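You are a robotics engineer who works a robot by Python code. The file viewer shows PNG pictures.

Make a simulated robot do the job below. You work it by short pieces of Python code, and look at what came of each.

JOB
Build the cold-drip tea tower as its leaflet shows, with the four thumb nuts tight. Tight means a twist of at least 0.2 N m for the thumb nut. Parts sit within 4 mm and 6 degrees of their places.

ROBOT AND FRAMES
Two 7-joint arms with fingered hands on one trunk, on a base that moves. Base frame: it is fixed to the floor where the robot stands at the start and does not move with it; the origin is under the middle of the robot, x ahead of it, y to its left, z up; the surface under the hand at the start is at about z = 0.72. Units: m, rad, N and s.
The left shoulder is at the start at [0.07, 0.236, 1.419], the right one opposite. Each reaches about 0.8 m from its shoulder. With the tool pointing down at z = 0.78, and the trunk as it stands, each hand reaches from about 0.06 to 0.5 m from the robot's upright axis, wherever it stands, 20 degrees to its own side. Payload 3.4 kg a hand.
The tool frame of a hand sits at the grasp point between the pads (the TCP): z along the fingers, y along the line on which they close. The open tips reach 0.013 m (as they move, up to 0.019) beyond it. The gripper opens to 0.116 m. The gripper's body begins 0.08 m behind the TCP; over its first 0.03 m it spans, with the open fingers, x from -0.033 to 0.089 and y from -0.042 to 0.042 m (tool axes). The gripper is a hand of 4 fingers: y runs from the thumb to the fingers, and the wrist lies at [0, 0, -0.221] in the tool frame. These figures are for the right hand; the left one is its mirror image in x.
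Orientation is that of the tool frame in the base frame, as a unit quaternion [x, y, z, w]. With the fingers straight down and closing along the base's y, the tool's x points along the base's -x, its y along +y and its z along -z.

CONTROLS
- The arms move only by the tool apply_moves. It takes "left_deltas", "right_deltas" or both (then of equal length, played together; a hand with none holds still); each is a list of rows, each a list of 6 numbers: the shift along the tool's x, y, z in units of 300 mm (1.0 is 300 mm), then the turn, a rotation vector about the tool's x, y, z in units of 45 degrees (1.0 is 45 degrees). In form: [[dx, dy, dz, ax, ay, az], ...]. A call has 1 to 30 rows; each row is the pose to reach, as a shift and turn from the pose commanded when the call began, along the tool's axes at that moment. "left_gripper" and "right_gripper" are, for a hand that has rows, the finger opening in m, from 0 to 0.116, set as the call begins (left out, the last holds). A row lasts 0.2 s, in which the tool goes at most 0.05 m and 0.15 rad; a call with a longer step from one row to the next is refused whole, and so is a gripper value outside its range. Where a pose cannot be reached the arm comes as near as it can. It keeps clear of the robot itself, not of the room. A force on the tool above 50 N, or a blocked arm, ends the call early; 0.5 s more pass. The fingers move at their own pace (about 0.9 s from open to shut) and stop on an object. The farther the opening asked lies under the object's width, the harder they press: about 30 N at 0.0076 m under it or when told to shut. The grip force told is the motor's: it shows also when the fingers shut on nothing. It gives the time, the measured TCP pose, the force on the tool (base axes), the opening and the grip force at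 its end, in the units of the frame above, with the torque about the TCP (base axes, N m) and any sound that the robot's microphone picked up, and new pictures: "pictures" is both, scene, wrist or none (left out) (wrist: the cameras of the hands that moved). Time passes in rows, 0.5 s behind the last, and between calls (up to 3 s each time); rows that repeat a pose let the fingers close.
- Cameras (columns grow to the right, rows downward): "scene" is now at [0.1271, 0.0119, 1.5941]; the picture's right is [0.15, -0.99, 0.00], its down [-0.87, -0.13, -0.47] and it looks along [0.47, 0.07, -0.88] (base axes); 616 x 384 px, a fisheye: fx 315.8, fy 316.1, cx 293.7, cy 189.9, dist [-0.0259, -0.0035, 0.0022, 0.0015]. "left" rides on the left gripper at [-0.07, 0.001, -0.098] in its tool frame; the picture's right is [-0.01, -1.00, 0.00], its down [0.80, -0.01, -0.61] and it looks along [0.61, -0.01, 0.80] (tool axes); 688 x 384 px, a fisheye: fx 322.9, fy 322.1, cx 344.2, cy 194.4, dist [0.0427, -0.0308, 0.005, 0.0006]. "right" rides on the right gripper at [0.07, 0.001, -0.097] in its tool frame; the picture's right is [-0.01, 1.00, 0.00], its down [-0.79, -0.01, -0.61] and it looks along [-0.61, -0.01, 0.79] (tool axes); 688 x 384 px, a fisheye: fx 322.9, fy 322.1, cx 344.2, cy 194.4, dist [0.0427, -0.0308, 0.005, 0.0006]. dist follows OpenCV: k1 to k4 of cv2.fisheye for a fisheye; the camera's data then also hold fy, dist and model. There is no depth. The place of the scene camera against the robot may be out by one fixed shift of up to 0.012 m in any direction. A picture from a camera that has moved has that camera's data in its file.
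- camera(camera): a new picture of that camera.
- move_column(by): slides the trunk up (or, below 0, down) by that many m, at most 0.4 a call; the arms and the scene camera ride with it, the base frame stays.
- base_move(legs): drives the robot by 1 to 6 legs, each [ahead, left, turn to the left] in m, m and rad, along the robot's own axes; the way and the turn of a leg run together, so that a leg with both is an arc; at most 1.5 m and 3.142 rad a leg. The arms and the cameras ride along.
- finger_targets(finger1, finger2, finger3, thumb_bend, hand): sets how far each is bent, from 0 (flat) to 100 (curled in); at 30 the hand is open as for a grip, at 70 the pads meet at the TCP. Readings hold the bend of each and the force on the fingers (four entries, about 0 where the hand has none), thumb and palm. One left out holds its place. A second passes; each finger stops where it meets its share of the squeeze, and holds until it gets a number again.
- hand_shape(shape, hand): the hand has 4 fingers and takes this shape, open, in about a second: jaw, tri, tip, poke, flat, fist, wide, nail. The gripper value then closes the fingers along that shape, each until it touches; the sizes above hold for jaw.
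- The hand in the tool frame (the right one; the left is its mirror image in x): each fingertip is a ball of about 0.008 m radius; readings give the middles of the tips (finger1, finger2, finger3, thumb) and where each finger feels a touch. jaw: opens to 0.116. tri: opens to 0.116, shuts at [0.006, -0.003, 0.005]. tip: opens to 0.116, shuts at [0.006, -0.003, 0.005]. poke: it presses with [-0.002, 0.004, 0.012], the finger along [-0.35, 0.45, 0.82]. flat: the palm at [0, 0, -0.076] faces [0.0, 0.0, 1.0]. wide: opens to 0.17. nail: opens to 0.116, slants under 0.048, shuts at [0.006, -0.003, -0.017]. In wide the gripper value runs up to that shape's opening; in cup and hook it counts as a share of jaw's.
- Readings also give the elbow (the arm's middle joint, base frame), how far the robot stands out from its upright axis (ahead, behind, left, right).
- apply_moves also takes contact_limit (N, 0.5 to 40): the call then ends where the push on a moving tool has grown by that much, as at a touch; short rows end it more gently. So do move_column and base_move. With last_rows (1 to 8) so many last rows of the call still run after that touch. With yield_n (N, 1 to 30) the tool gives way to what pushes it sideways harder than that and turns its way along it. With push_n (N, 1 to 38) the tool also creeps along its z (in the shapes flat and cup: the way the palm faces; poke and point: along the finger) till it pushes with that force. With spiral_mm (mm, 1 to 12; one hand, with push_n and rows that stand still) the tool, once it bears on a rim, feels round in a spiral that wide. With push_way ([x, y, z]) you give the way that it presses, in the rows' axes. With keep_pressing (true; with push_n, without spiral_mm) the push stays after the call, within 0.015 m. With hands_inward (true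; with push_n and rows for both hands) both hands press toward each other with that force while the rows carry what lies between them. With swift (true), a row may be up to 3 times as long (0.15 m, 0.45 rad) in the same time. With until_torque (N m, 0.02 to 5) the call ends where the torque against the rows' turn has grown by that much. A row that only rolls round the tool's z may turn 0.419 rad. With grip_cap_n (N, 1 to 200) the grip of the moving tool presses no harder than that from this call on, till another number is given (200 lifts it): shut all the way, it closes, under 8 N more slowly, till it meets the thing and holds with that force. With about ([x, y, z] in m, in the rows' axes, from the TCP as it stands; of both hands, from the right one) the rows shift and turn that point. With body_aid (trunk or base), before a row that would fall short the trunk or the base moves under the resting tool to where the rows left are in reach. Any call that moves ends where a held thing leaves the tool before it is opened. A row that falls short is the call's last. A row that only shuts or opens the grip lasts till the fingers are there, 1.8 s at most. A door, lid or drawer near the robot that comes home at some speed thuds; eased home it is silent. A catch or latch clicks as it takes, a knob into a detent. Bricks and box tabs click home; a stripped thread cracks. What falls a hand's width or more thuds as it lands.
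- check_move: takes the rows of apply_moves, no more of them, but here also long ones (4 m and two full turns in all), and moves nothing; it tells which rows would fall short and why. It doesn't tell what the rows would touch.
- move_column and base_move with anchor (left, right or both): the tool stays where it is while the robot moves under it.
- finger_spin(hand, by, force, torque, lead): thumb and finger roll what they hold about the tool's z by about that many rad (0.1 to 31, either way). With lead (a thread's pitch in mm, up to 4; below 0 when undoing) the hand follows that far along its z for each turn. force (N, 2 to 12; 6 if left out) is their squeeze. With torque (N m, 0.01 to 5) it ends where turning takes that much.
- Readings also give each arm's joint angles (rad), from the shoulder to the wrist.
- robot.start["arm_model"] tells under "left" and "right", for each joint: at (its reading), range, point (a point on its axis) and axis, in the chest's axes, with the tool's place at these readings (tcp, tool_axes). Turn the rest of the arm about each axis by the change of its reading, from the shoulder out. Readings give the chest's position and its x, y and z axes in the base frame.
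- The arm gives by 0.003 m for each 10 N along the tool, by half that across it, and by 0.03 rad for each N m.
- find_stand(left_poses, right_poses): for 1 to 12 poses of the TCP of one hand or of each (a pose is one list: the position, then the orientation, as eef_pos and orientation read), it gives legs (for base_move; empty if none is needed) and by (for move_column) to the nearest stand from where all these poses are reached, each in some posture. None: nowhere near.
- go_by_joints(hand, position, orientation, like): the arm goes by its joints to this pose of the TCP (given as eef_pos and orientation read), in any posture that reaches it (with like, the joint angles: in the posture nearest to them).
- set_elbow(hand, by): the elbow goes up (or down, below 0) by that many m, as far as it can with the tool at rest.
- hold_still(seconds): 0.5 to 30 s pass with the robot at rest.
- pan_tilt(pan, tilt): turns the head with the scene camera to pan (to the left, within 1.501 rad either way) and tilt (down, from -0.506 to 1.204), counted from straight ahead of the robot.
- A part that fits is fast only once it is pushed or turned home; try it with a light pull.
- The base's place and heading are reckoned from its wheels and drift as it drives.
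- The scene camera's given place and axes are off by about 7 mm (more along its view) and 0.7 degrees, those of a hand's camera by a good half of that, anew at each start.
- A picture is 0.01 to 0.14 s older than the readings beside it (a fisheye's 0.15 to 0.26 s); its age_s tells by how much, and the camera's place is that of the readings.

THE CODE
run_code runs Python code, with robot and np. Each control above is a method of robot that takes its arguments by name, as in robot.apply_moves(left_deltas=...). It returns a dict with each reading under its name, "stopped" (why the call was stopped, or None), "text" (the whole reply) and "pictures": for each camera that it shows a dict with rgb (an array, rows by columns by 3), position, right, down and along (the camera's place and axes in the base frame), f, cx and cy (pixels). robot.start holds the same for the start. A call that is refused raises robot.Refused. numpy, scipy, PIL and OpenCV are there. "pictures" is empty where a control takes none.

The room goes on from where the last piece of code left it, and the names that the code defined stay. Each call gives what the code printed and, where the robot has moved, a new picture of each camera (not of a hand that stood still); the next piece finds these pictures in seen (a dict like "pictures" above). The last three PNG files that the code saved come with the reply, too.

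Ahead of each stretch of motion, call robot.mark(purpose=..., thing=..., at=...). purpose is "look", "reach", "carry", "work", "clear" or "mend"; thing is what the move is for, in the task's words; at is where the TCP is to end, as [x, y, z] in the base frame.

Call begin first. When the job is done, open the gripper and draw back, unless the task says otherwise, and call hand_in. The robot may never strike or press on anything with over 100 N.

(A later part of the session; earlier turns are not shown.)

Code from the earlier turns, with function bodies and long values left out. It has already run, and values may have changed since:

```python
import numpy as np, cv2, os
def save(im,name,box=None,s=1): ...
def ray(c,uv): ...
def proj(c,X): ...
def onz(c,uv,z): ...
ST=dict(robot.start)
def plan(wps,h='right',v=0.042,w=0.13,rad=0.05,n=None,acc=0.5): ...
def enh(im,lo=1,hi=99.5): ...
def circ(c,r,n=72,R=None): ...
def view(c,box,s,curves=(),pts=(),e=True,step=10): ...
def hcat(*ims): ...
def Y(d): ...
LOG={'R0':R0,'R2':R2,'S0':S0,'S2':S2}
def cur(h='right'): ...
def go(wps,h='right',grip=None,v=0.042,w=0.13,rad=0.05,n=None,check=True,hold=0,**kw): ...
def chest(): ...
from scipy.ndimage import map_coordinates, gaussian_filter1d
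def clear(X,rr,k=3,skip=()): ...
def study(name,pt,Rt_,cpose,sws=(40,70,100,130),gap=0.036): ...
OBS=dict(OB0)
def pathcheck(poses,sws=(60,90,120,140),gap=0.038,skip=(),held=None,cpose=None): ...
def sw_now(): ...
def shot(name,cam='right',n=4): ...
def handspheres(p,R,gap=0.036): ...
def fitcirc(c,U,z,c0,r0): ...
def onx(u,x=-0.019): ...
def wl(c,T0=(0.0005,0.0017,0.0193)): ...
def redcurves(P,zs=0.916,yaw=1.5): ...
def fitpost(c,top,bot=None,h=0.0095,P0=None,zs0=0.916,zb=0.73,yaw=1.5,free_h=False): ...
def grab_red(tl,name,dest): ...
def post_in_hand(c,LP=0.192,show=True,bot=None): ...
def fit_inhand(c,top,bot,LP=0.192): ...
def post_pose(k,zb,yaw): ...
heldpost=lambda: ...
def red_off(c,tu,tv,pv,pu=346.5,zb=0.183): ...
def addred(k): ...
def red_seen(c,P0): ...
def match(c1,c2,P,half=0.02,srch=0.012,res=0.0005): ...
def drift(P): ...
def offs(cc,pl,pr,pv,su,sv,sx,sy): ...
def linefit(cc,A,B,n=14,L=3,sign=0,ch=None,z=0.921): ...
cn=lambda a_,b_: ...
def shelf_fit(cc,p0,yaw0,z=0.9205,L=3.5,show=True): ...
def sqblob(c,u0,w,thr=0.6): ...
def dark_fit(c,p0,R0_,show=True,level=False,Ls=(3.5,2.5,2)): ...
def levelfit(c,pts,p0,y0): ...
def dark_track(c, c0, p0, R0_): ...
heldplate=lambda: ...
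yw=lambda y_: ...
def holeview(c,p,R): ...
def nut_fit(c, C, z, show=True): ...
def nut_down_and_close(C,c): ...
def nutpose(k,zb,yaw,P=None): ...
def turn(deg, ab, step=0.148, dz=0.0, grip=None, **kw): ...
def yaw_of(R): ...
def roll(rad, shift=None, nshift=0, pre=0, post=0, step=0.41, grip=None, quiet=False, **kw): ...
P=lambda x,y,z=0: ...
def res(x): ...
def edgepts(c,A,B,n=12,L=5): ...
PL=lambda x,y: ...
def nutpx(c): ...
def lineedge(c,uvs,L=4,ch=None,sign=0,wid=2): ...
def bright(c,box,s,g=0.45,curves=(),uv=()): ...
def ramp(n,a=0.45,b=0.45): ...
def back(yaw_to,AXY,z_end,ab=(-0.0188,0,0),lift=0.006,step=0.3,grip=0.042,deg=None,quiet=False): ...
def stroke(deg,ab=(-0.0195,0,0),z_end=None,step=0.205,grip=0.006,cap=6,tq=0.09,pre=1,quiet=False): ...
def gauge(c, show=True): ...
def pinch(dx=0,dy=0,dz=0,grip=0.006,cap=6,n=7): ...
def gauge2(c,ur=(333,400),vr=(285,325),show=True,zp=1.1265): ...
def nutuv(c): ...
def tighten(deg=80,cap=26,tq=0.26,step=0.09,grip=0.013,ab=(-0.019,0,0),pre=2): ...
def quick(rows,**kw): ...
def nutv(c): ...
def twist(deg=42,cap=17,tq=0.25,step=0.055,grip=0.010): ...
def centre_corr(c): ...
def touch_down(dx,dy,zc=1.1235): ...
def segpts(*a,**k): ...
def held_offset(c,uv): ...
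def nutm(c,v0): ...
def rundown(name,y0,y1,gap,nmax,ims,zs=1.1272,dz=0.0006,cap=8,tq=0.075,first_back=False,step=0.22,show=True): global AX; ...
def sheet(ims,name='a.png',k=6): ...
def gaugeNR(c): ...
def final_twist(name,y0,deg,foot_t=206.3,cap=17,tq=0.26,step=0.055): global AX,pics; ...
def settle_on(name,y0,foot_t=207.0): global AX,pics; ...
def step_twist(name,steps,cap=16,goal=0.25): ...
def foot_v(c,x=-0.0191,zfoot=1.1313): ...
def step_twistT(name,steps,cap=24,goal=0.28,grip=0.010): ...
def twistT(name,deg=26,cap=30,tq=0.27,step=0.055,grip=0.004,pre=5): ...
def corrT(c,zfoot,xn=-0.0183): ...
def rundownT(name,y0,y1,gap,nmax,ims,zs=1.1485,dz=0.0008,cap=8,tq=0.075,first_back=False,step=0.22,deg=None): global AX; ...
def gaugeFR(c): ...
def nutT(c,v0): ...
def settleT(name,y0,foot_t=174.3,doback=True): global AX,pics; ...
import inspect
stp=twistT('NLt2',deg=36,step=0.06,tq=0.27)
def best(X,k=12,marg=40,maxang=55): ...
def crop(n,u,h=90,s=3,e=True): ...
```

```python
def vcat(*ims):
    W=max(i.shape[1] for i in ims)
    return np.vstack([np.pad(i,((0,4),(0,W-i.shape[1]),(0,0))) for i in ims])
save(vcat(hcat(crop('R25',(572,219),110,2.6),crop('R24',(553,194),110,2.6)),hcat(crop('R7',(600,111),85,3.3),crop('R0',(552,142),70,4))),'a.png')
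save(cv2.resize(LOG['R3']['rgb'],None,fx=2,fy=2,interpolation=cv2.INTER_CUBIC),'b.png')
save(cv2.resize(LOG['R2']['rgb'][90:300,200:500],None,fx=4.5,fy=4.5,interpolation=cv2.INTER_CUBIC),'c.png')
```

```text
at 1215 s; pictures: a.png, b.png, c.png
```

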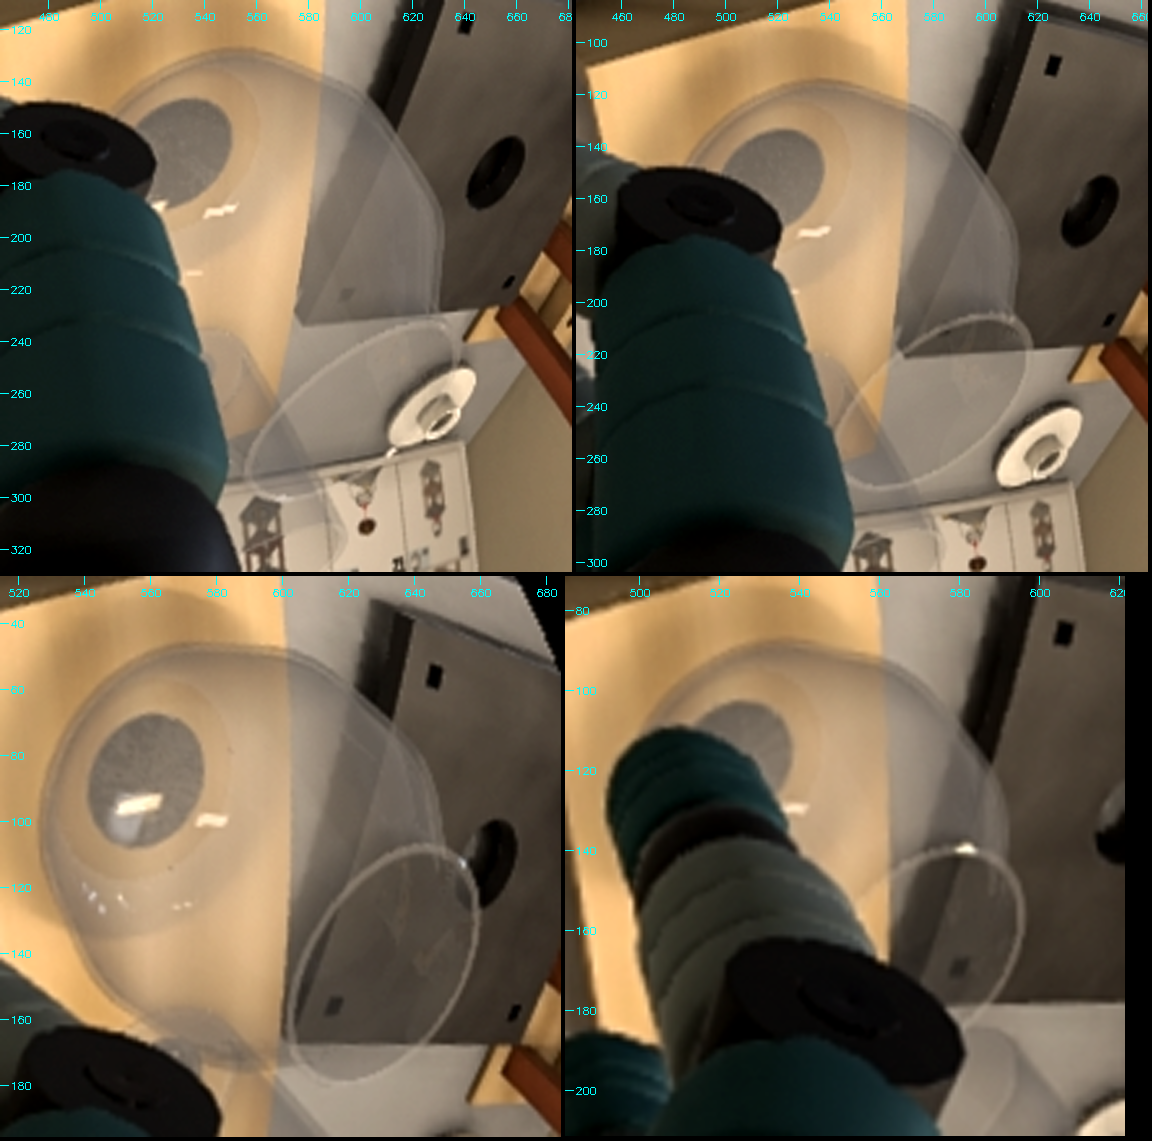

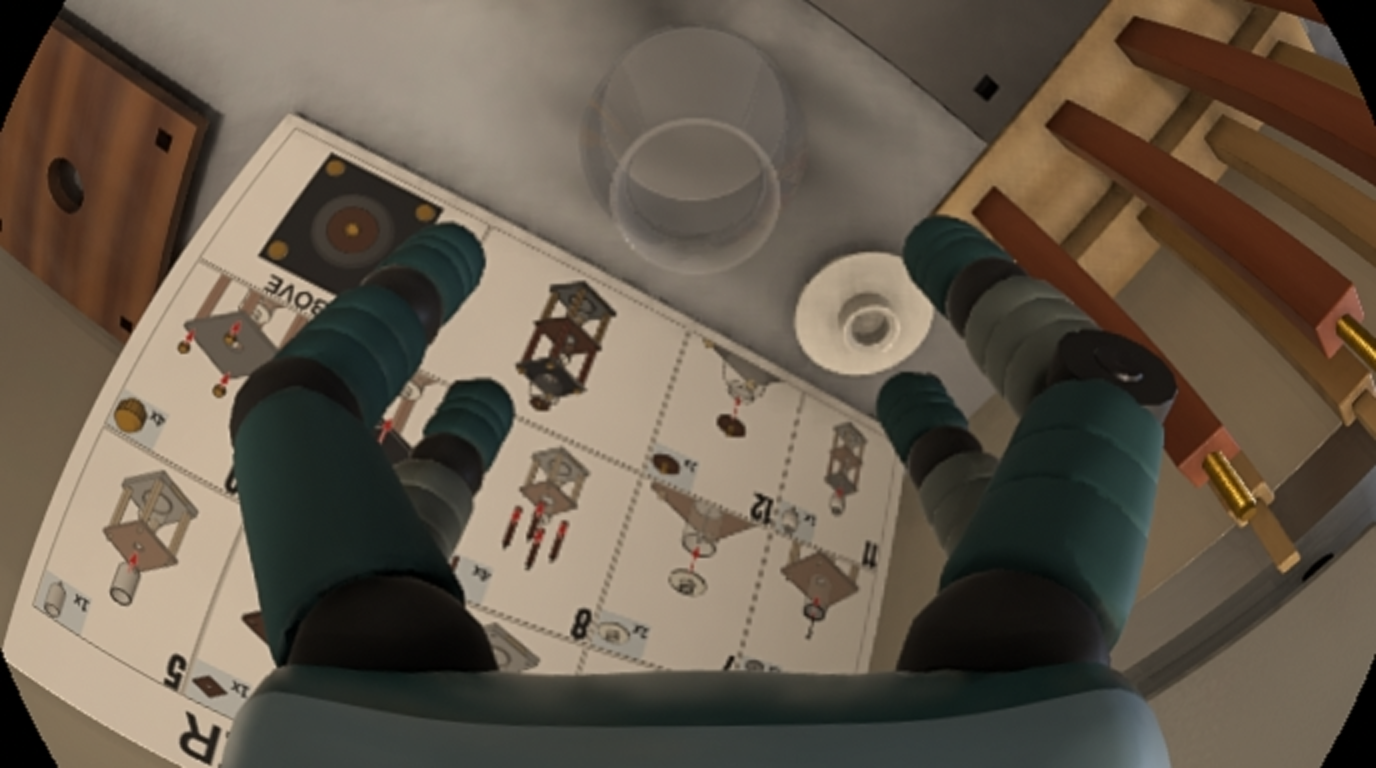

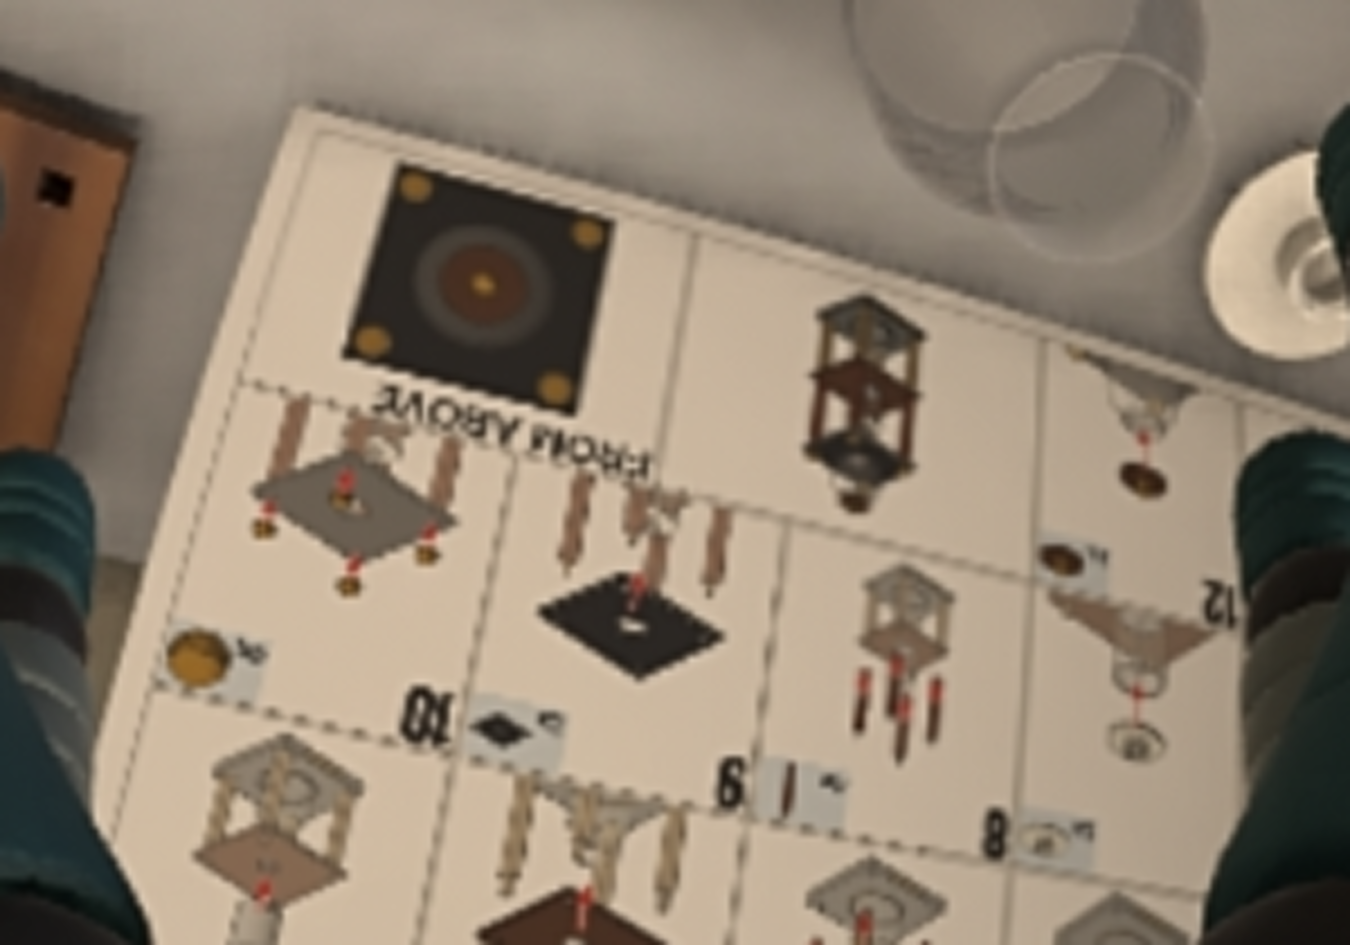

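```python
cs=shot('b0s','scene',8); cr=shot('b0r','right',8); cl=shot('b0l','left',8)
B0=np.array([0.50,-0.107,0.84])
print(proj(cs,B0),proj(cr,B0),proj(cl,B0),cl['position'],cl['along'])
u=proj(cs,B0)[0]
save(hcat(view(cs,(u[0]-50,u[1]-50,u[0]+50,u[1]+50),7),cv2.resize(cl['rgb'],None,fx=1,fy=1)),'a.png')
ims=[]
for n in ['R68','R82','R56','R93','m2','n1b','n4i','k12']:
    u=proj(LOG[n],B0)[0]; ims.append(crop(n,u,70,2.4)); print(n,LOG[n]['position'])
save(vcat(hcat(*ims[:4]),hcat(*ims[4:])),'b.png')
```

```text
[[354.9528 253.1956]] [[238.3625 109.2106]] [[714.3126  64.9054]] [0.4049 0.6259 1.2422] [-0.6055 -0.063  -0.7933]
R68 [ 0.4711 -0.3408  1.1005]
R82 [ 0.4561 -0.3472  1.1147]
R56 [ 0.6954 -0.2965  1.0889]
R93 [ 0.4718 -0.3513  1.1413]
m2 [ 0.6009 -0.2914  1.2213]
n1b [ 0.6022 -0.323   1.2224]
n4i [ 0.5528 -0.2694  1.2462]
k12 [ 0.6953 -0.234   1.2231]
at 1215 s; pictures: a.png, b.png
```

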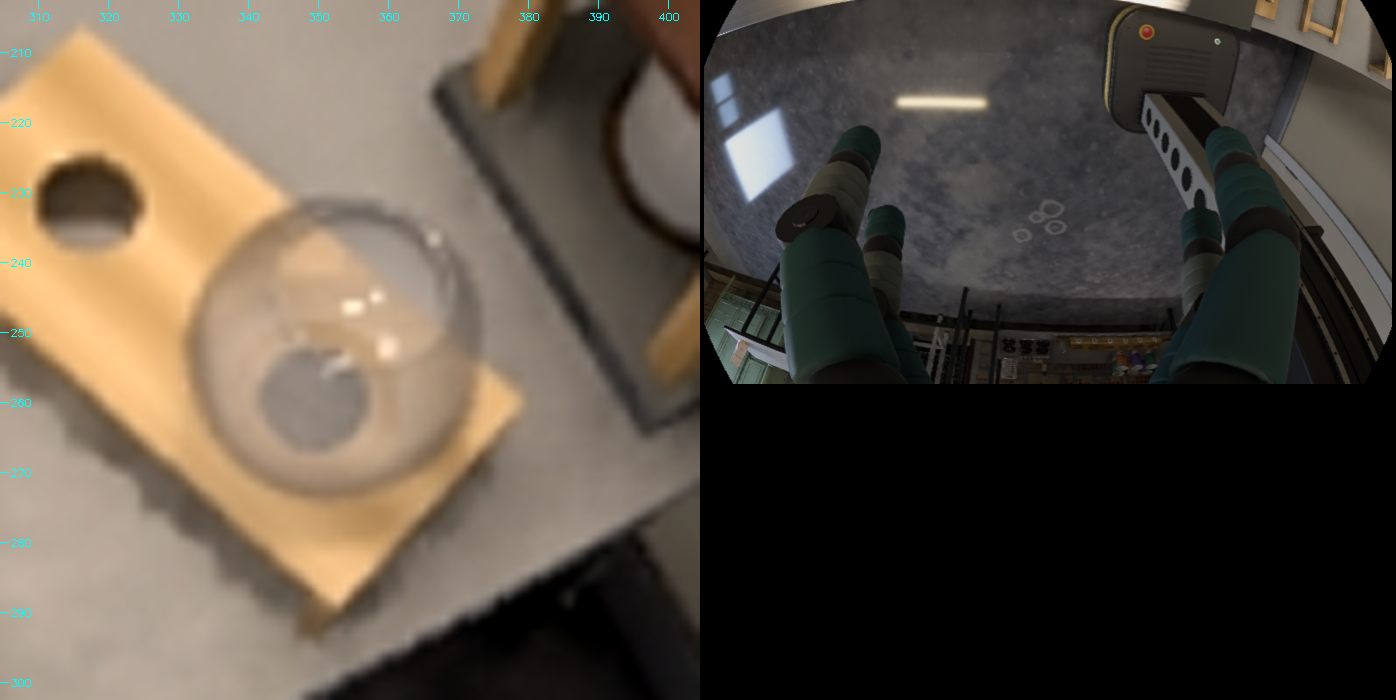

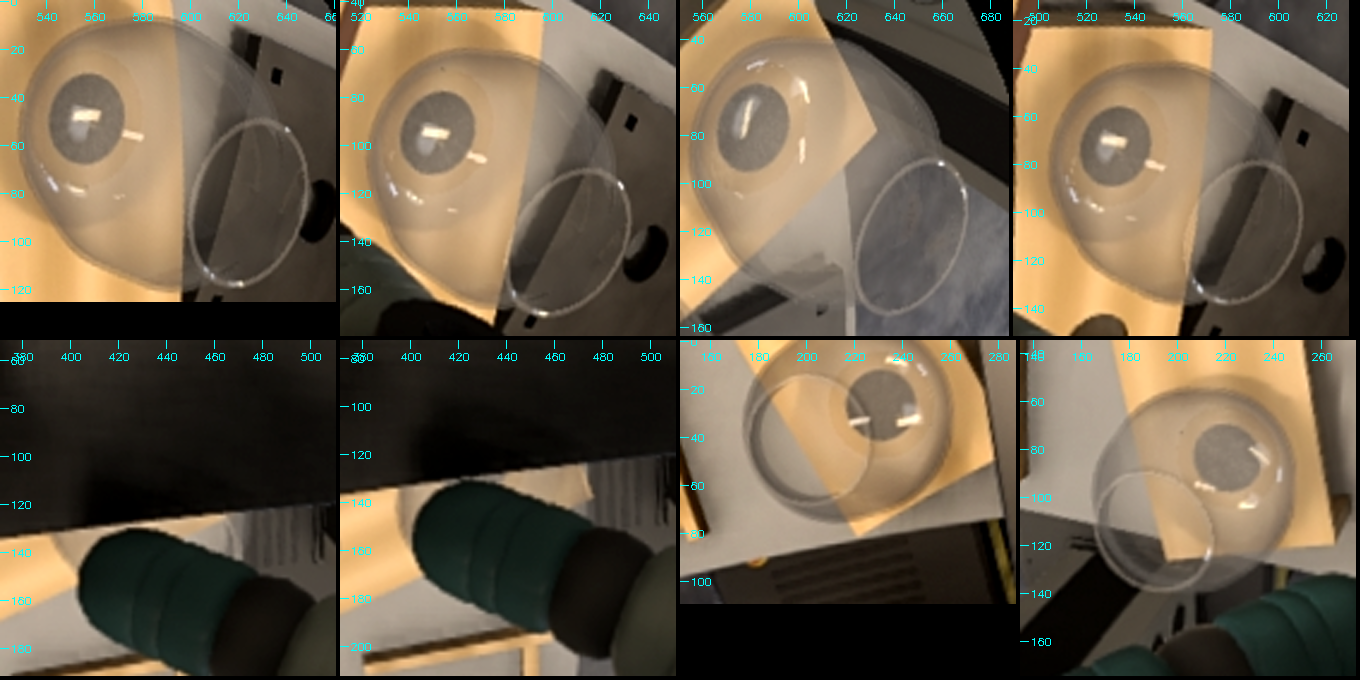

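```python
def ridge(c,p0,p1,wid=1.5,sg=1,ch=(0,0.3,0.7)):
    im=c['rgb'].astype(float)@np.array(ch,float)
    p0=np.array(p0,float);p1=np.array(p1,float);L=np.linalg.norm(p1-p0);d=(p1-p0)/L;nn=np.array([-d[1],d[0]])
    ts=np.arange(-3,L+3,0.05);ws=np.linspace(-wid,wid,7)
    Pp=p0+ts[:,None,None]*d+ws[None,:,None]*nn
    pr=map_coordinates(im,[Pp[...,1],Pp[...,0]],order=3,mode='nearest').mean(1)
    g=-sg*gaussian_filter1d(pr,18,order=2,mode='nearest'); g[(ts<0)|(ts>L)]=-1e9
    return p0+ts[np.argmax(g)]*d
def rimpts(c,C,r,angs,L=3.0,sg=1):
    out=[]
    for t in np.radians(angs):
        e=np.array([np.cos(t),np.sin(t),0]); u=proj(c,np.array(C)+r*e)[0]; u2=proj(c,np.array(C)+r*1.02*e)[0]; n=(u2-u)/np.linalg.norm(u2-u)
        if not(5<u[0]<c['rgb'].shape[1]-5 and 5<u[1]<379): continue
        out.append(ridge(c,u-L*n,u+L*n,sg=sg))
    return np.array(out)
# rough rim centres in the pictures (pixel), then refine
guess={'R7':(631,143),'R24':(579,238),'R25':(597,266),'R68':(624,85),'R82':(606,131),'R56':(647,122),'R93':(586,108),'n4i':(202,40),'k12':(190,114)}
RIM={}
for n,g in guess.items():
    c=LOG[n]; C=onz(c,[g],0.895)[0]; r=0.032
    for it,L in enumerate((5,3,2)):
        U=rimpts(c,C,r,np.arange(0,360,10),L); s,e=fitcirc(c,U,0.895,C[:2],r); C=np.r_[s[:2],0.895]; r=s[2]
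    RIM[n]=U; print(n,s.round(4),round(e,5),c['position'].round(3))
ims=[]
for n in guess:
    c=LOG[n]; u=proj(c,B0)[0]; im=bright(c,(max(0,u[0]-75),max(0,u[1]-75),u[0]+75,u[1]+85),2.2,g=0.9,uv=RIM[n]); ims.append(im)
save(vcat(hcat(*ims[:4]),hcat(*ims[4:8])),'b.png')
```

```text
R7 [ 0.5062 -0.1037  0.0313] 0.00011 [ 0.424 -0.316  1.056]
R24 [ 0.5022 -0.1075  0.0328] 0.00098 [ 0.377 -0.265  1.016]
R25 [ 0.4964 -0.1177  0.0321] 0.00115 [ 0.377 -0.265  0.987]
R68 [ 0.5087 -0.1069  0.0309] 0.00012 [ 0.471 -0.341  1.1  ]
R82 [ 0.5024 -0.1127  0.0314] 0.00152 [ 0.456 -0.347  1.115]
R56 [ 0.5115 -0.1072  0.031 ] 0.00012 [ 0.695 -0.296  1.089]
R93 [ 0.5082 -0.1053  0.031 ] 0.00014 [ 0.472 -0.351  1.141]
n4i [ 0.5082 -0.1069  0.0312] 0.00022 [ 0.553 -0.269  1.246]
k12 [ 0.5098 -0.1071  0.0312] 0.00012 [ 0.695 -0.234  1.223]
at 1215 s; pictures: b.png
```

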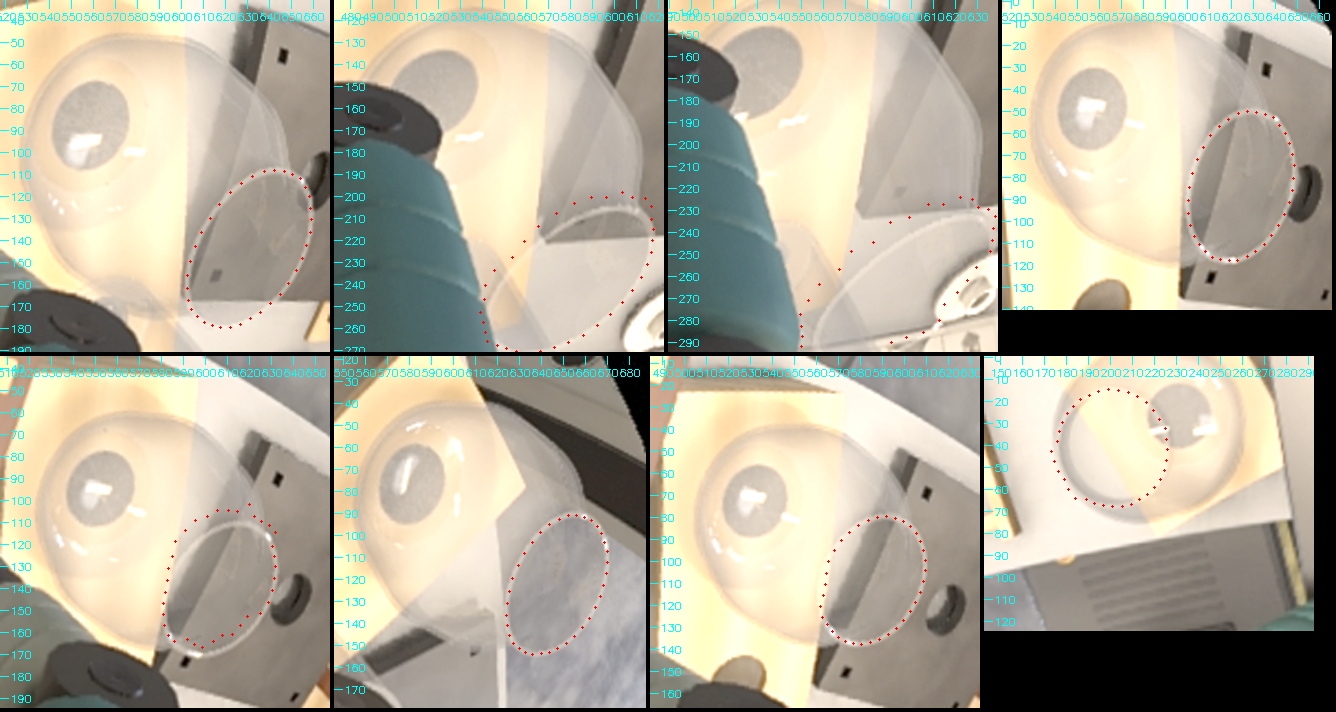

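```python
CB={}
guess.update({'R24':(579,244),'R25':(598,270)})
for n,C in {'R24':(0.506,-0.104),'R25':(0.506,-0.104),'R82':(0.507,-0.106),'R7':(0.5062,-0.1037),'R68':(0.5087,-0.1069),'R56':(0.5115,-0.1072),'R93':(0.5082,-0.1053),'k12':(0.5098,-0.1071),'n4i':(0.5082,-0.1069)}.items():
    c=LOG[n]; C=np.r_[C,0.895]; r=0.031
    for it,L in enumerate((4,2.5,2)):
        U=rimpts(c,C,r,np.arange(0,360,10),L); s,e=fitcirc(c,U,0.895,C[:2],r); C=np.r_[s[:2],0.895]; r=s[2]
    RIM[n]=U; CB[n]=C; print(n,s.round(4),round(e,5))
def lathe_sil(C,prof,dz=0.002):
    prof=np.array(prof); zs=np.arange(prof[0,1],prof[-1,1]+1e-9,dz); rs=np.interp(zs,prof[:,1],prof[:,0])
    return [circ((C[0],C[1],z),r) for r,z in zip(rs,zs)]
def pin(c,C,half=0.075,N=640):
    # pinhole re-projection looking at the bulb with vertical up
    d=np.array(C)-c['position']; D=np.linalg.norm(d); d/=D; rt=np.cross(d,[0,0,1]); rt/=np.linalg.norm(rt); up=np.cross(rt,d)
    a=np.linspace(-half,half,N); A,Bv=np.meshgrid(a,-a); X=np.array(C)+A[...,None]*rt+Bv[...,None]*up
    uv=proj(c,X.reshape(-1,3)).reshape(N,N,2).astype(np.float32)
    im=cv2.remap(c['rgb'],uv[...,0],uv[...,1],cv2.INTER_CUBIC)
    def P(Xw):
        q=np.atleast_2d(Xw)-c['position']; t=D/(q@d); return np.stack([((q@rt)*t+half)/(2*half)*(N-1),(half-(q@up)*t)/(2*half)*(N-1)],1)
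    return im,P,(d,rt,up,D)
ims=[]
for n in ('R25','R7'):
    im,P,_=pin(LOG[n],np.r_[CB[n][:2],0.84],0.085,680); ims.append(enh(im))
save(hcat(*ims),'a.png')
```

```text
R24 [ 0.5047 -0.1054  0.0306] 0.00018
R25 [ 0.505  -0.1034  0.0309] 0.00068
R82 [ 0.5078 -0.1081  0.0308] 0.00015
R7 [ 0.5062 -0.1037  0.0313] 0.0001
R68 [ 0.5087 -0.1069  0.0309] 0.00011
R56 [ 0.5115 -0.1072  0.031 ] 0.00012
R93 [ 0.5082 -0.1053  0.031 ] 0.00014
k12 [ 0.5097 -0.1071  0.0312] 0.00012
n4i [ 0.5082 -0.107   0.0312] 0.00022
at 1215 s; pictures: a.png
```

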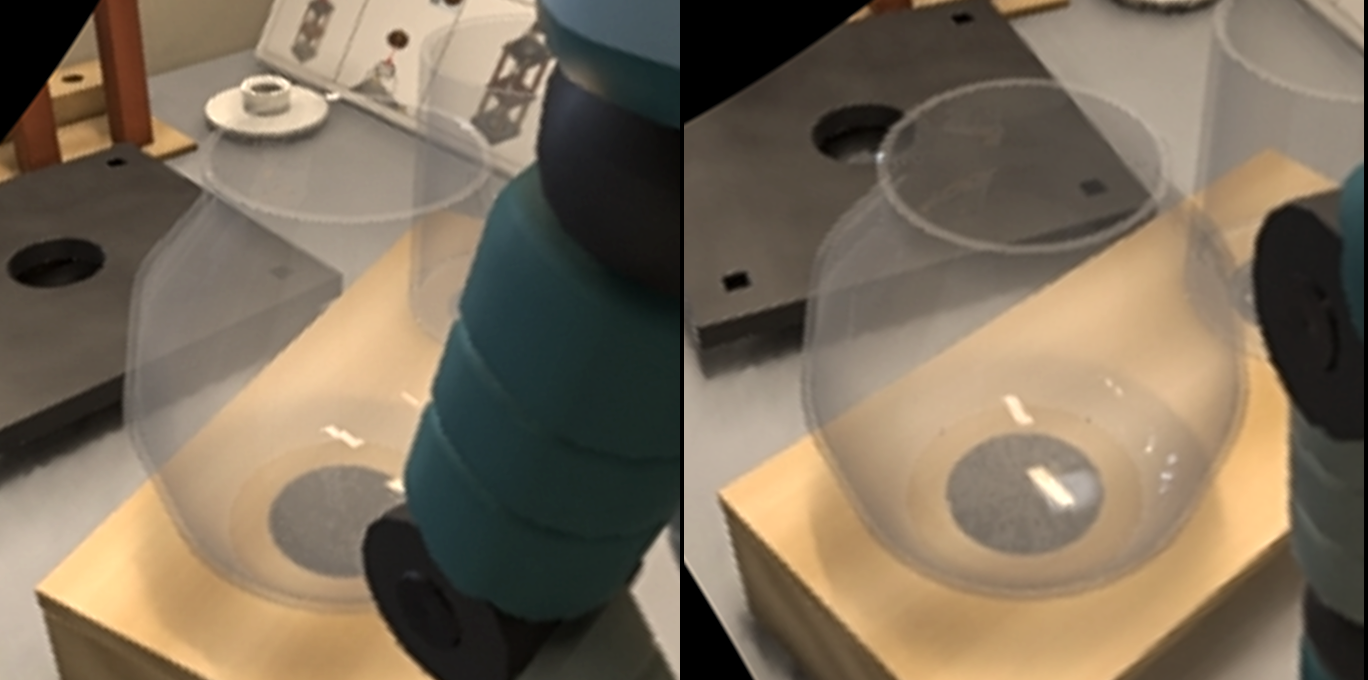

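```python
def rz_curve(n,pt,half=0.085,N=680):
    c=LOG[n]; C=np.r_[CB[n][:2],0.84]; im,P,(d,rt,up,D)=pin(c,C,half,8)
    X=C+(pt[0]/(N-1)*2*half-half)*rt+(half-pt[1]/(N-1)*2*half)*up
    v=X-c['position']; zs=np.arange(0.77,0.90,0.001); t=(zs-c['position'][2])/v[2]
    Q=c['position']+t[:,None]*v; return zs,np.linalg.norm(Q[:,:2]-C[:2],axis=1)
sil={'R25':[(208,195),(170,235),(137,272),(128,340),(124,415),(150,480),(180,545),(240,592),(330,612)],
'R7':[(x-684,y) for x,y in [(870,195),(820,255),(805,320),(803,390),(825,460),(860,525),(1185,190),(1235,270),(1250,360),(1240,430),(1200,510),(1030,598),(930,578),(1130,575)]]}
for n in sil:
    env=np.min([rz_curve(n,p)[1] for p in sil[n]],0); zs=rz_curve(n,sil[n][0])[0]
    print(n,[(round(z,3),round(r,4)) for z,r in zip(zs[::5],env[::5])])
prof=[(0.031,0.776),(0.047,0.80),(0.0545,0.833),(0.047,0.866),(0.032,0.886),(0.032,0.895)]
ims=[]
for n in ('R25','R7'):
    im,P,_=pin(LOG[n],np.r_[CB[n][:2],0.84],0.085,680); im=enh(im).copy()
    for r,z in prof+[(0.022,0.776)]: cv2.polylines(im,[(P(circ((CB[n][0],CB[n][1],z),r))*16).astype(np.int32)],False,(0,255,0),1,cv2.LINE_AA,4)
    ims.append(im)
save(hcat(*ims),'a.png')
```

```text
R25 [(np.float64(0.77), np.float64(0.0278)), (np.float64(0.775), np.float64(0.0319)), (np.float64(0.78), np.float64(0.036)), (np.float64(0.785), np.float64(0.0401)), (np.float64(0.79), np.float64(0.0442)), (np.float64(0.795), np.float64(0.0483)), (np.float64(0.8), np.float64(0.0506)), (np.float64(0.805), np.float64(0.051)), (np.float64(0.81), np.float64(0.0514)), (np.float64(0.815), np.float64(0.0524)), (np.float64(0.82), np.float64(0.0539)), (np.float64(0.825), np.float64(0.055)), (np.float64(0.83), np.float64(0.055)), (np.float64(0.835), np.float64(0.0551)), (np.float64(0.84), np.float64(0.0529)),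 (np.float64(0.845), np.float64(0.0516)), (np.float64(0.85), np.float64(0.0513)), (np.float64(0.855), np.float64(0.0508)), (np.float64(0.86), np.float64(0.0463)), (np.float64(0.865), np.float64(0.0421)), (np.float64(0.87), np.float64(0.0384)), (np.float64(0.875), np.float64(0.033)), (np.float64(0.88), np.float64(0.03)), (np.float64(0.885), np.float64(0.03)), (np.float64(0.89), np.float64(0.033)), (np.float64(0.895), np.float64(0.0383))]
R7 [(np.float64(0.77), np.float64(0.0285)), (np.float64(0.775), np.float64(0.032)), (np.float64(0.78), np.float64(0.0355)), (np.float64(0.785), np.float64(0.039)), (np.float64(0.79), np.float64(0.0424)), (np.float64(0.795), np.float64(0.0459)), (np.float64(0.8), np.float64(0.0492)), (np.float64(0.805), np.float64(0.0515)), (np.float64(0.81), np.float64(0.0532)), (np.float64(0.815), np.float64(0.0535)), (np.float64(0.82), np.float64(0.0542)), (np.float64(0.825), np.float64(0.0552)), (np.float64(0.83), np.float64(0.056)), (np.float64(0.835), np.float64(0.0557)), (np.float64(0.84), np.float64(0.0558)), (np.float64(0.845), np.float64(0.0544)), (np.float64(0.85), np.float64(0.0532)), (np.float64(0.855), np.float64(0.0526)), (np.float64(0.86), np.float64(0.0506)), (np.float64(0.865), np.float64(0.0469)), (np.float64(0.87), np.float64(0.0426)), (np.float64(0.875), np.float64(0.039)), (np.float64(0.88), np.float64(0.0363)), (np.float64(0.885), np.float64(0.0346)), (np.float64(0.89), np.float64(0.0343)), (np.float64(0.895), np.float64(0.0353))]
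at 1215 s; pictures: a.png
```

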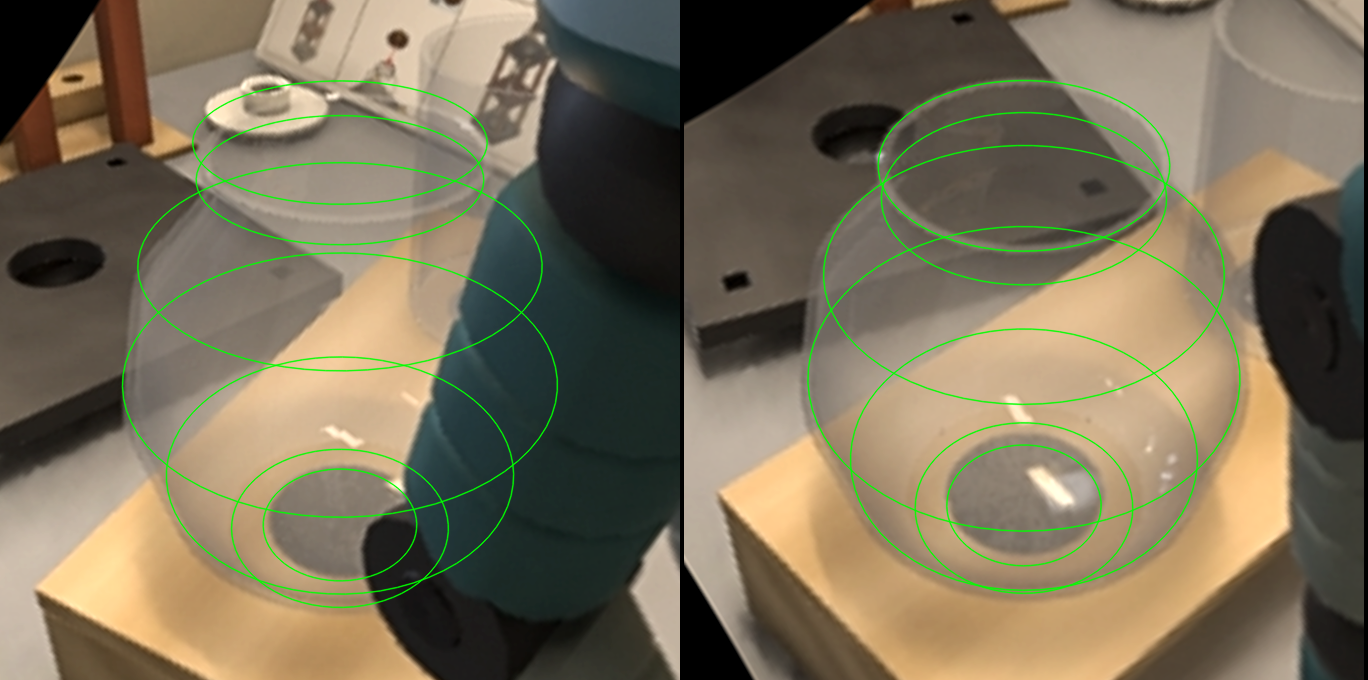

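```python
am=robot.start['arm_model']['right']
print({k:(v['range'] if isinstance(v,dict) and 'range' in v else None) for k,v in am.items()} if isinstance(am,dict) else am)
print(am)
print(chest(),ST['trunk travel left (down, up)'],ST['right_joint angles']); sw_now()
for k in OBS: 
    try: print(k, OBS[k](np.array([[0.509,-0.107,0.83]])))
    except Exception as e: print(k,e)
```

```text
{'at': None, 'range': None, 'point': None, 'axis': None, 'slides': None, 'tcp': None, 'tool_axes': None}
{'at': [0.21852, 0.79936, -0.32533, 1.78425, 0.8306, -1.69698, -1.18822], 'range': [[-1.15192, 2.96706], [-0.40143, 2.56563], [-2.56563, 2.56563], [0.03491, 2.51327], [-2.86234, 2.86234], [-2.00713, 2.00713], [-3.00197, 3.00197]], 'point': [[0.0669, -0.1697, 0.0002], [0.0669, -0.2366, 0.0001], [0.0794, -0.2954, -0.0557], [0.1366, -0.4263, -0.1864], [0.2361, -0.4091, -0.1931], [0.4261, -0.3328, -0.1666], [0.4262, -0.3328, -0.2216]], 'axis': [[0.0, -1.0, -0.0004], [-0.9757, 0.0001, -0.219], [0.1527, -0.7166, -0.6805], [0.163, -0.6609, 0.7326], [0.9203, 0.3695, 0.1286], [0.3726, -0.928, 0.0006], [0.0027, 0.0005, -1.0]], 'slides': [False, False, False, False, False, False, False], 'tcp': [0.4267, -0.3327, -0.388], 'tool_axes': [[-1.0, 0.0008, -0.0027], [0.0008, 1.0, 0.0005], [0.0027, 0.0005, -1.0]]}
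(array([0.1701, 0.1815, 1.4203]), array([[ 0.9953, -0.0965,  0.0006],
       [ 0.0965,  0.9953, -0.0002],
       [-0.0005,  0.0003,  1.    ]])) [-0.927, 0.013] [0.703, 2.131, -1.173, 2.171, 1.733, -1.031, 2.426]
swivel 121 d 0.321 arm wall 0.136 redNL 0.191 top 0.202 [0.703, 2.131, -1.173, 2.171, 1.733, -1.031, 2.426]
wall [0.3736]
back [0.511]
bulb [0.]
carafe [0.1862]
leaflet [0.3059]
postFR [0.3093]
postNR [0.2988]
postFL [0.1736]
postNL [0.1504]
rack [0.052]
basepl [0.1596]
lid [0.2455]
shelf [0.1546]
chamber [0.2114]
redFR [0.3227]
redFL [0.1939]
redNR [0.3129]
redNL [0.1767]
top [0.3154]
at 1215 s; pictures: none, as the robot has not moved
```

```python
cp=chest()
for nm,pt,yaws in [('pick',(0.509,-0.107,0.828),(-150,-100)),('hoverB',(0.54,-0.338,1.255),(-150,-100)),('placeB',(0.54,-0.338,1.185),(-150,)),('lidplace',(0.54,-0.338,1.275),(-100,)),('lidhover',(0.54,-0.338,1.31),(-100,))]:
    for y in yaws: study(nm+str(y),pt,Y(y),cp,sws=(40,70,100,125),gap=0.10)
```

```text
pick-150 hand: bulb -0.011 rack 0.036 shelf 0.068
   sw 40 err 0.000 d 0.451 [-0.26  0.44 -0.15  1.56  0.4  -1.25  1.28] elbow [ 0.24 -0.16  1.17] top 0.080 redNL 0.091
   sw 70 err 0.000 d 0.451 [-0.08  0.79 -0.61  1.56  0.66 -1.07  1.61] elbow [ 0.28 -0.23  1.22] top 0.044 redNL 0.058
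   sw 100 err 0.000 d 0.451 [ 0.44  1.01 -1.39  1.56  0.86 -0.83  1.92] elbow [ 0.36 -0.25  1.27] top 0.025 redNL 0.039
   sw 125 err 0.000 d 0.451 [ 1.    0.94 -2.15  1.56  0.99 -0.59  2.19] elbow [ 0.42 -0.24  1.31] top 0.041 redNL 0.049
pick-100 hand: bulb -0.011 rack 0.036 shelf 0.076
   sw 40 err 0.000 d 0.451 [-0.26  0.44 -0.15  1.56  0.4  -1.25  0.41] elbow [ 0.24 -0.16  1.17] top 0.080 redNL 0.091
   sw 70 err 0.000 d 0.451 [-0.08  0.79 -0.61  1.56  0.66 -1.07  0.74] elbow [ 0.28 -0.23  1.22] top 0.044 redNL 0.058
   sw 100 err 0.000 d 0.451 [ 0.44  1.01 -1.39  1.56  0.86 -0.83  1.05] elbow [ 0.36 -0.25  1.27] top 0.025 redNL 0.039
   sw 125 err 0.000 d 0.451 [ 1.    0.94 -2.15  1.56  0.99 -0.59  1.32] elbow [ 0.42 -0.24  1.31] top 0.041 redNL 0.049
hoverB-150 hand: wall 0.065 redNL 0.109 redFR 0.110
   sw 40 err 0.041 d 0.404 [ 2.69  1.99 -2.21  1.8   1.27 -2.01  1.02] elbow [ 0.26 -0.31  1.33] wall 0.097 top 0.213
   sw 70 err 0.000 d 0.408 [ 2.3   1.87 -1.96  1.78  1.44 -1.92  1.08] elbow [ 0.25 -0.32  1.38] wall 0.102 top 0.248
   sw 100 err 0.000 d 0.408 [ 0.9   1.94 -0.92  1.78  1.79 -1.54  1.06] elbow [ 0.24 -0.31  1.48] wall 0.102 redNL 0.300
   sw 125 err 0.000 d 0.408 [ 0.36  2.19 -0.69  1.78  2.11 -1.24  0.94] elbow [ 0.25 -0.28  1.56] wall 0.102 top 0.309
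hoverB-100 hand: wall 0.083 redNL 0.111 redFR 0.111
   sw 40 err 0.041 d 0.404 [ 2.69  1.99 -2.21  1.8   1.27 -2.01  0.15] elbow [ 0.26 -0.31  1.33] wall 0.097 top 0.213
   sw 70 err 0.000 d 0.408 [ 2.3   1.87 -1.96  1.78  1.44 -1.92  0.21] elbow [ 0.25 -0.32  1.38] wall 0.102 top 0.248
   sw 100 err 0.000 d 0.408 [ 0.9   1.94 -0.92  1.78  1.79 -1.54  0.19] elbow [ 0.24 -0.31  1.48] wall 0.102 redNL 0.300
   sw 125 err 0.000 d 0.408 [ 0.36  2.19 -0.69  1.78  2.11 -1.24  0.07] elbow [ 0.25 -0.28  1.56] wall 0.102 top 0.309
placeB-150 hand: top 0.044 redNL 0.049 redFR 0.050
   sw 40 err 0.023 d 0.403 [-0.28  0.95  0.75  1.81  1.02 -2.01  0.92] elbow [ 0.26 -0.28  1.28] wall 0.099 redNL 0.160
   sw 70 err 0.000 d 0.404 [-0.7   1.17  0.92  1.8   1.31 -1.81  1.05] elbow [ 0.24 -0.31  1.34] wall 0.102 redNL 0.205
   sw 100 err 0.000 d 0.404 [ 1.14  1.87 -1.29  1.8   1.66 -1.42  1.08] elbow [ 0.24 -0.32  1.45] wall 0.102 top 0.239
   sw 125 err 0.000 d 0.404 [ 0.34  2.07 -0.79  1.8   1.98 -1.1   1.  ] elbow [ 0.27 -0.3   1.53] wall 0.102 top 0.239
lidplace-100 hand: wall 0.083 redNL 0.130 redFR 0.130
   sw 40 err 0.045 d 0.406 [ 2.61  1.94 -2.13  1.79  1.34 -2.01  0.17] elbow [ 0.26 -0.31  1.35] wall 0.097 top 0.228
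   sw 70 err 0.000 d 0.411 [ 2.24  1.83 -1.87  1.77  1.47 -1.95  0.21] elbow [ 0.26 -0.32  1.39] wall 0.102 top 0.258
   sw 100 err 0.000 d 0.411 [ 0.84  1.95 -0.83  1.77  1.83 -1.57  0.18] elbow [ 0.24 -0.31  1.49] wall 0.102 redNL 0.316
   sw 125 err 0.000 d 0.411 [ 0.36  2.22 -0.66  1.77  2.14 -1.28  0.05] elbow [ 0.25 -0.28  1.57] wall 0.102 top 0.329
lidhover-100 hand: wall 0.083 redNL 0.163 redFR 0.163
   sw 40 err 0.052 d 0.411 [ 2.43  1.86 -1.92  1.77  1.44 -2.01  0.19] elbow [ 0.26 -0.32  1.38] wall 0.096 top 0.253
   sw 70 err 0.000 d 0.419 [ 2.09  1.78 -1.66  1.73  1.53 -2.01  0.22] elbow [ 0.26 -0.32  1.4 ] wall 0.102 top 0.275
   sw 100 err 0.000 d 0.419 [ 0.74  1.98 -0.67  1.73  1.88 -1.63  0.17] elbow [ 0.24 -0.31  1.5 ] wall 0.102 top 0.324
   sw 125 err 0.000 d 0.419 [ 0.35  2.27 -0.6   1.73  2.2  -1.35  0.03] elbow [ 0.25 -0.27  1.58] wall 0.102 top 0.329
at 1215 s; pictures: none, as the robot has not moved
```

```python
c=LOG['R3']
def onx(c,uv,x):
    d=ray(c,uv)@c['Rt']; o=(c['position']-c['tcp'])@c['Rt']; t=(x-o[0])/d[:,0]; return o+d*t[:,None]
pts={'tipR':(470,126),'j3R':(487,143),'j2R':(549,193),'j1R':(503,312),'tipL':(224,130),'j3L':(204,150),'j2L':(146,205),'j1L':(192,315),'inR1':(476,285),'inR2':(505,200),'inL1':(220,287),'inL2':(187,212)}
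for k,v in pts.items(): print(k,onx(c,[v],0.019).round(4))
save(view(c,(100,90,600,384),2.7,step=20),'a.png')
```

```text
tipR [[0.019  0.0485 0.0124]]
j3R [[ 0.019   0.0503 -0.0013]]
j2R [[ 0.019   0.0601 -0.0308]]
j1R [[ 0.019   0.03   -0.0679]]
tipL [[ 0.019  -0.0459  0.0098]]
j3L [[ 0.019  -0.0484 -0.0054]]
j2L [[ 0.019  -0.0557 -0.0355]]
j1L [[ 0.019  -0.0286 -0.0683]]
inR1 [[ 0.019   0.0262 -0.061 ]]
inR2 [[ 0.019   0.0434 -0.0338]]
inL1 [[ 0.019  -0.0246 -0.0612]]
inL2 [[ 0.019  -0.0409 -0.0383]]
at 1215 s; pictures: a.png
```

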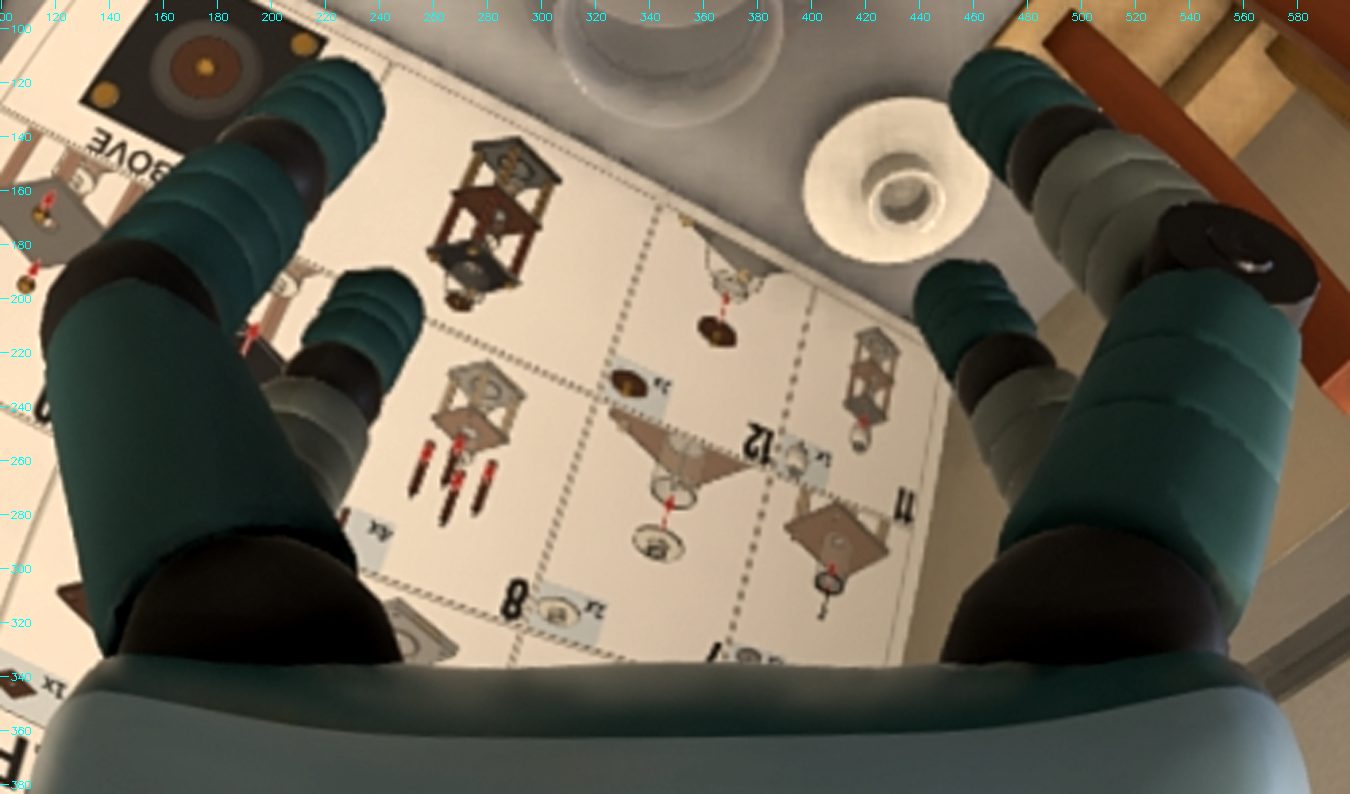

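```python
BX=np.array([0.509,-0.107])
p,R=cur(); y0=yaw_of(R); print(p,y0)
wps=[(p+[0,0.003,0.038],Y(y0+8)),((0.503,-0.135,1.185),Y(-150)),((*BX,1.09),Y(-118)),((*BX,0.96),Y(-95)),((*BX,0.912),Y(-95))]
poses=plan(wps,v=0.042,w=0.14,rad=[0.015,0.05,0.05,0.02])
pathcheck(poses,sws=(60,80,100,120,135),gap=0.116,skip=('bulb',))
for q in poses: print(q[0].round(3),round(yaw_of(q[1])),clear(*handspheres(q[0],q[1],0.116),2,('bulb',)))
```

```text
[ 0.4781 -0.2775  1.1473] -218.42368991639103
hand: top 0.021 redNL 0.033 redNR 0.065 redFL 0.075
 arm 60 top 0.058 redNL 0.074 redFL 0.133
 arm 80 top 0.051 redNL 0.062 wall 0.118
 arm 100 top 0.058 redNL 0.063 wall 0.113
 arm 120 top 0.071 redNL 0.077 redFL 0.129
 arm 135 top 0.081 redNL 0.092 redFL 0.129
 d 0.261..0.385 19 rows every row is in reach
[ 0.478 -0.276  1.162] -215 top 0.021 redNL 0.055
[ 0.479 -0.269  1.183] -209 top 0.042 redNL 0.061
[ 0.482 -0.253  1.185] -201 top 0.044 redNL 0.052
[ 0.485 -0.235  1.185] -193 redNL 0.041 top 0.044
[ 0.488 -0.216  1.185] -185 redNL 0.034 top 0.044
[ 0.492 -0.198  1.185] -177 redNL 0.033 top 0.044
[ 0.495 -0.18   1.185] -169 redNL 0.040 top 0.044
[ 0.498 -0.163  1.183] -162 top 0.043 redNL 0.051
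[ 0.501 -0.149  1.177] -154 top 0.043 redNL 0.064
[ 0.503 -0.136  1.166] -146 top 0.045 redNL 0.078
[ 0.505 -0.125  1.148] -138 top 0.050 redNL 0.088
[ 0.507 -0.118  1.125] -130 top 0.059 redFL 0.087
[ 0.508 -0.112  1.102] -122 top 0.068 redFL 0.089
[ 0.509 -0.108  1.069] -114 top 0.078 redFL 0.094
[ 0.509 -0.107  1.028] -107 top 0.079 redNL 0.093
[ 0.509 -0.107  0.986] -100 top 0.079 redNL 0.093
[ 0.509 -0.107  0.949] -95 top 0.091 redNL 0.093
[ 0.509 -0.107  0.924] -95 top 0.086 redNL 0.093
[ 0.509 -0.107  0.912] -95 top 0.085 redNL 0.093
at 1215 s; pictures: scene
```

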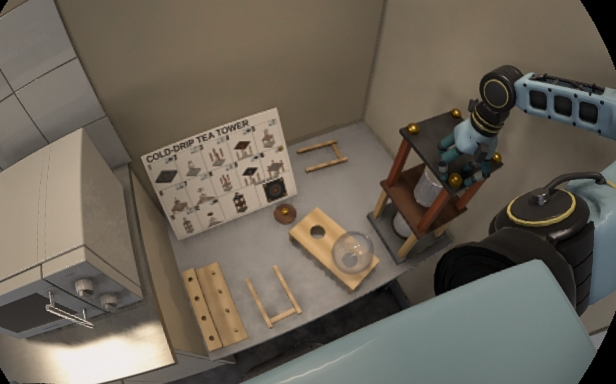

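```python
wps=[(p+[0.002,0.003,0.038],Y(y0+8)),((0.540,-0.145,1.18),Y(-152)),((0.522,-0.107,1.07),Y(-118)),((*BX,0.965),Y(-95)),((*BX,0.914),Y(-95))]
poses=plan(wps,v=0.042,w=0.14,rad=[0.015,0.05,0.05,0.02])
pathcheck(poses,sws=(60,80,100,120,135),gap=0.116,skip=('bulb',))
robot.mark(purpose="reach",thing="glass bulb",at=[0.509,-0.107,0.838])
r=go(wps,grip=0.116,v=0.042,w=0.14,rad=[0.015,0.05,0.05,0.02]); sw_now(); print(ST['right_fingertips'],ST['right_finger forces'])
c=shot('b1',n=6)
```

```text
hand: top 0.021 redNL 0.035 redFL 0.055 redNR 0.064
 arm 60 top 0.058 redNL 0.075 redFL 0.133
 arm 80 top 0.052 redNL 0.063 wall 0.117
 arm 100 top 0.059 redNL 0.064 wall 0.114
 arm 120 top 0.072 redNL 0.078 redFL 0.129
 arm 135 top 0.082 redNL 0.092 redFL 0.130
 d 0.292..0.384 19 rows every row is in reach
stopped None | p [ 0.5118 -0.1078  0.9154] rv [ -0.1   0.  -95.3] F [0.2, 0.7, -0.3] T [0.02, 0.02, 0.0] gap 0.1161 grip 0.2 elbow [0.3408, -0.2877, 1.3133] t 1219.8
swivel 97 d 0.382 arm top 0.058 redNL 0.063 redFL 0.130 [0.37, 1.218, -1.18, 1.904, 0.904, -1.014, 0.99]
[[0.0187, 0.066, 0.0048], [-0.019, 0.0664, 0.0048], [-0.0191, -0.0659, 0.0051], [0.0183, -0.0656, 0.0057]] [0.0, 0.0, 0.1, 0.0, 0.0, 0.1]
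at 1220 s; pictures: scene, right
```

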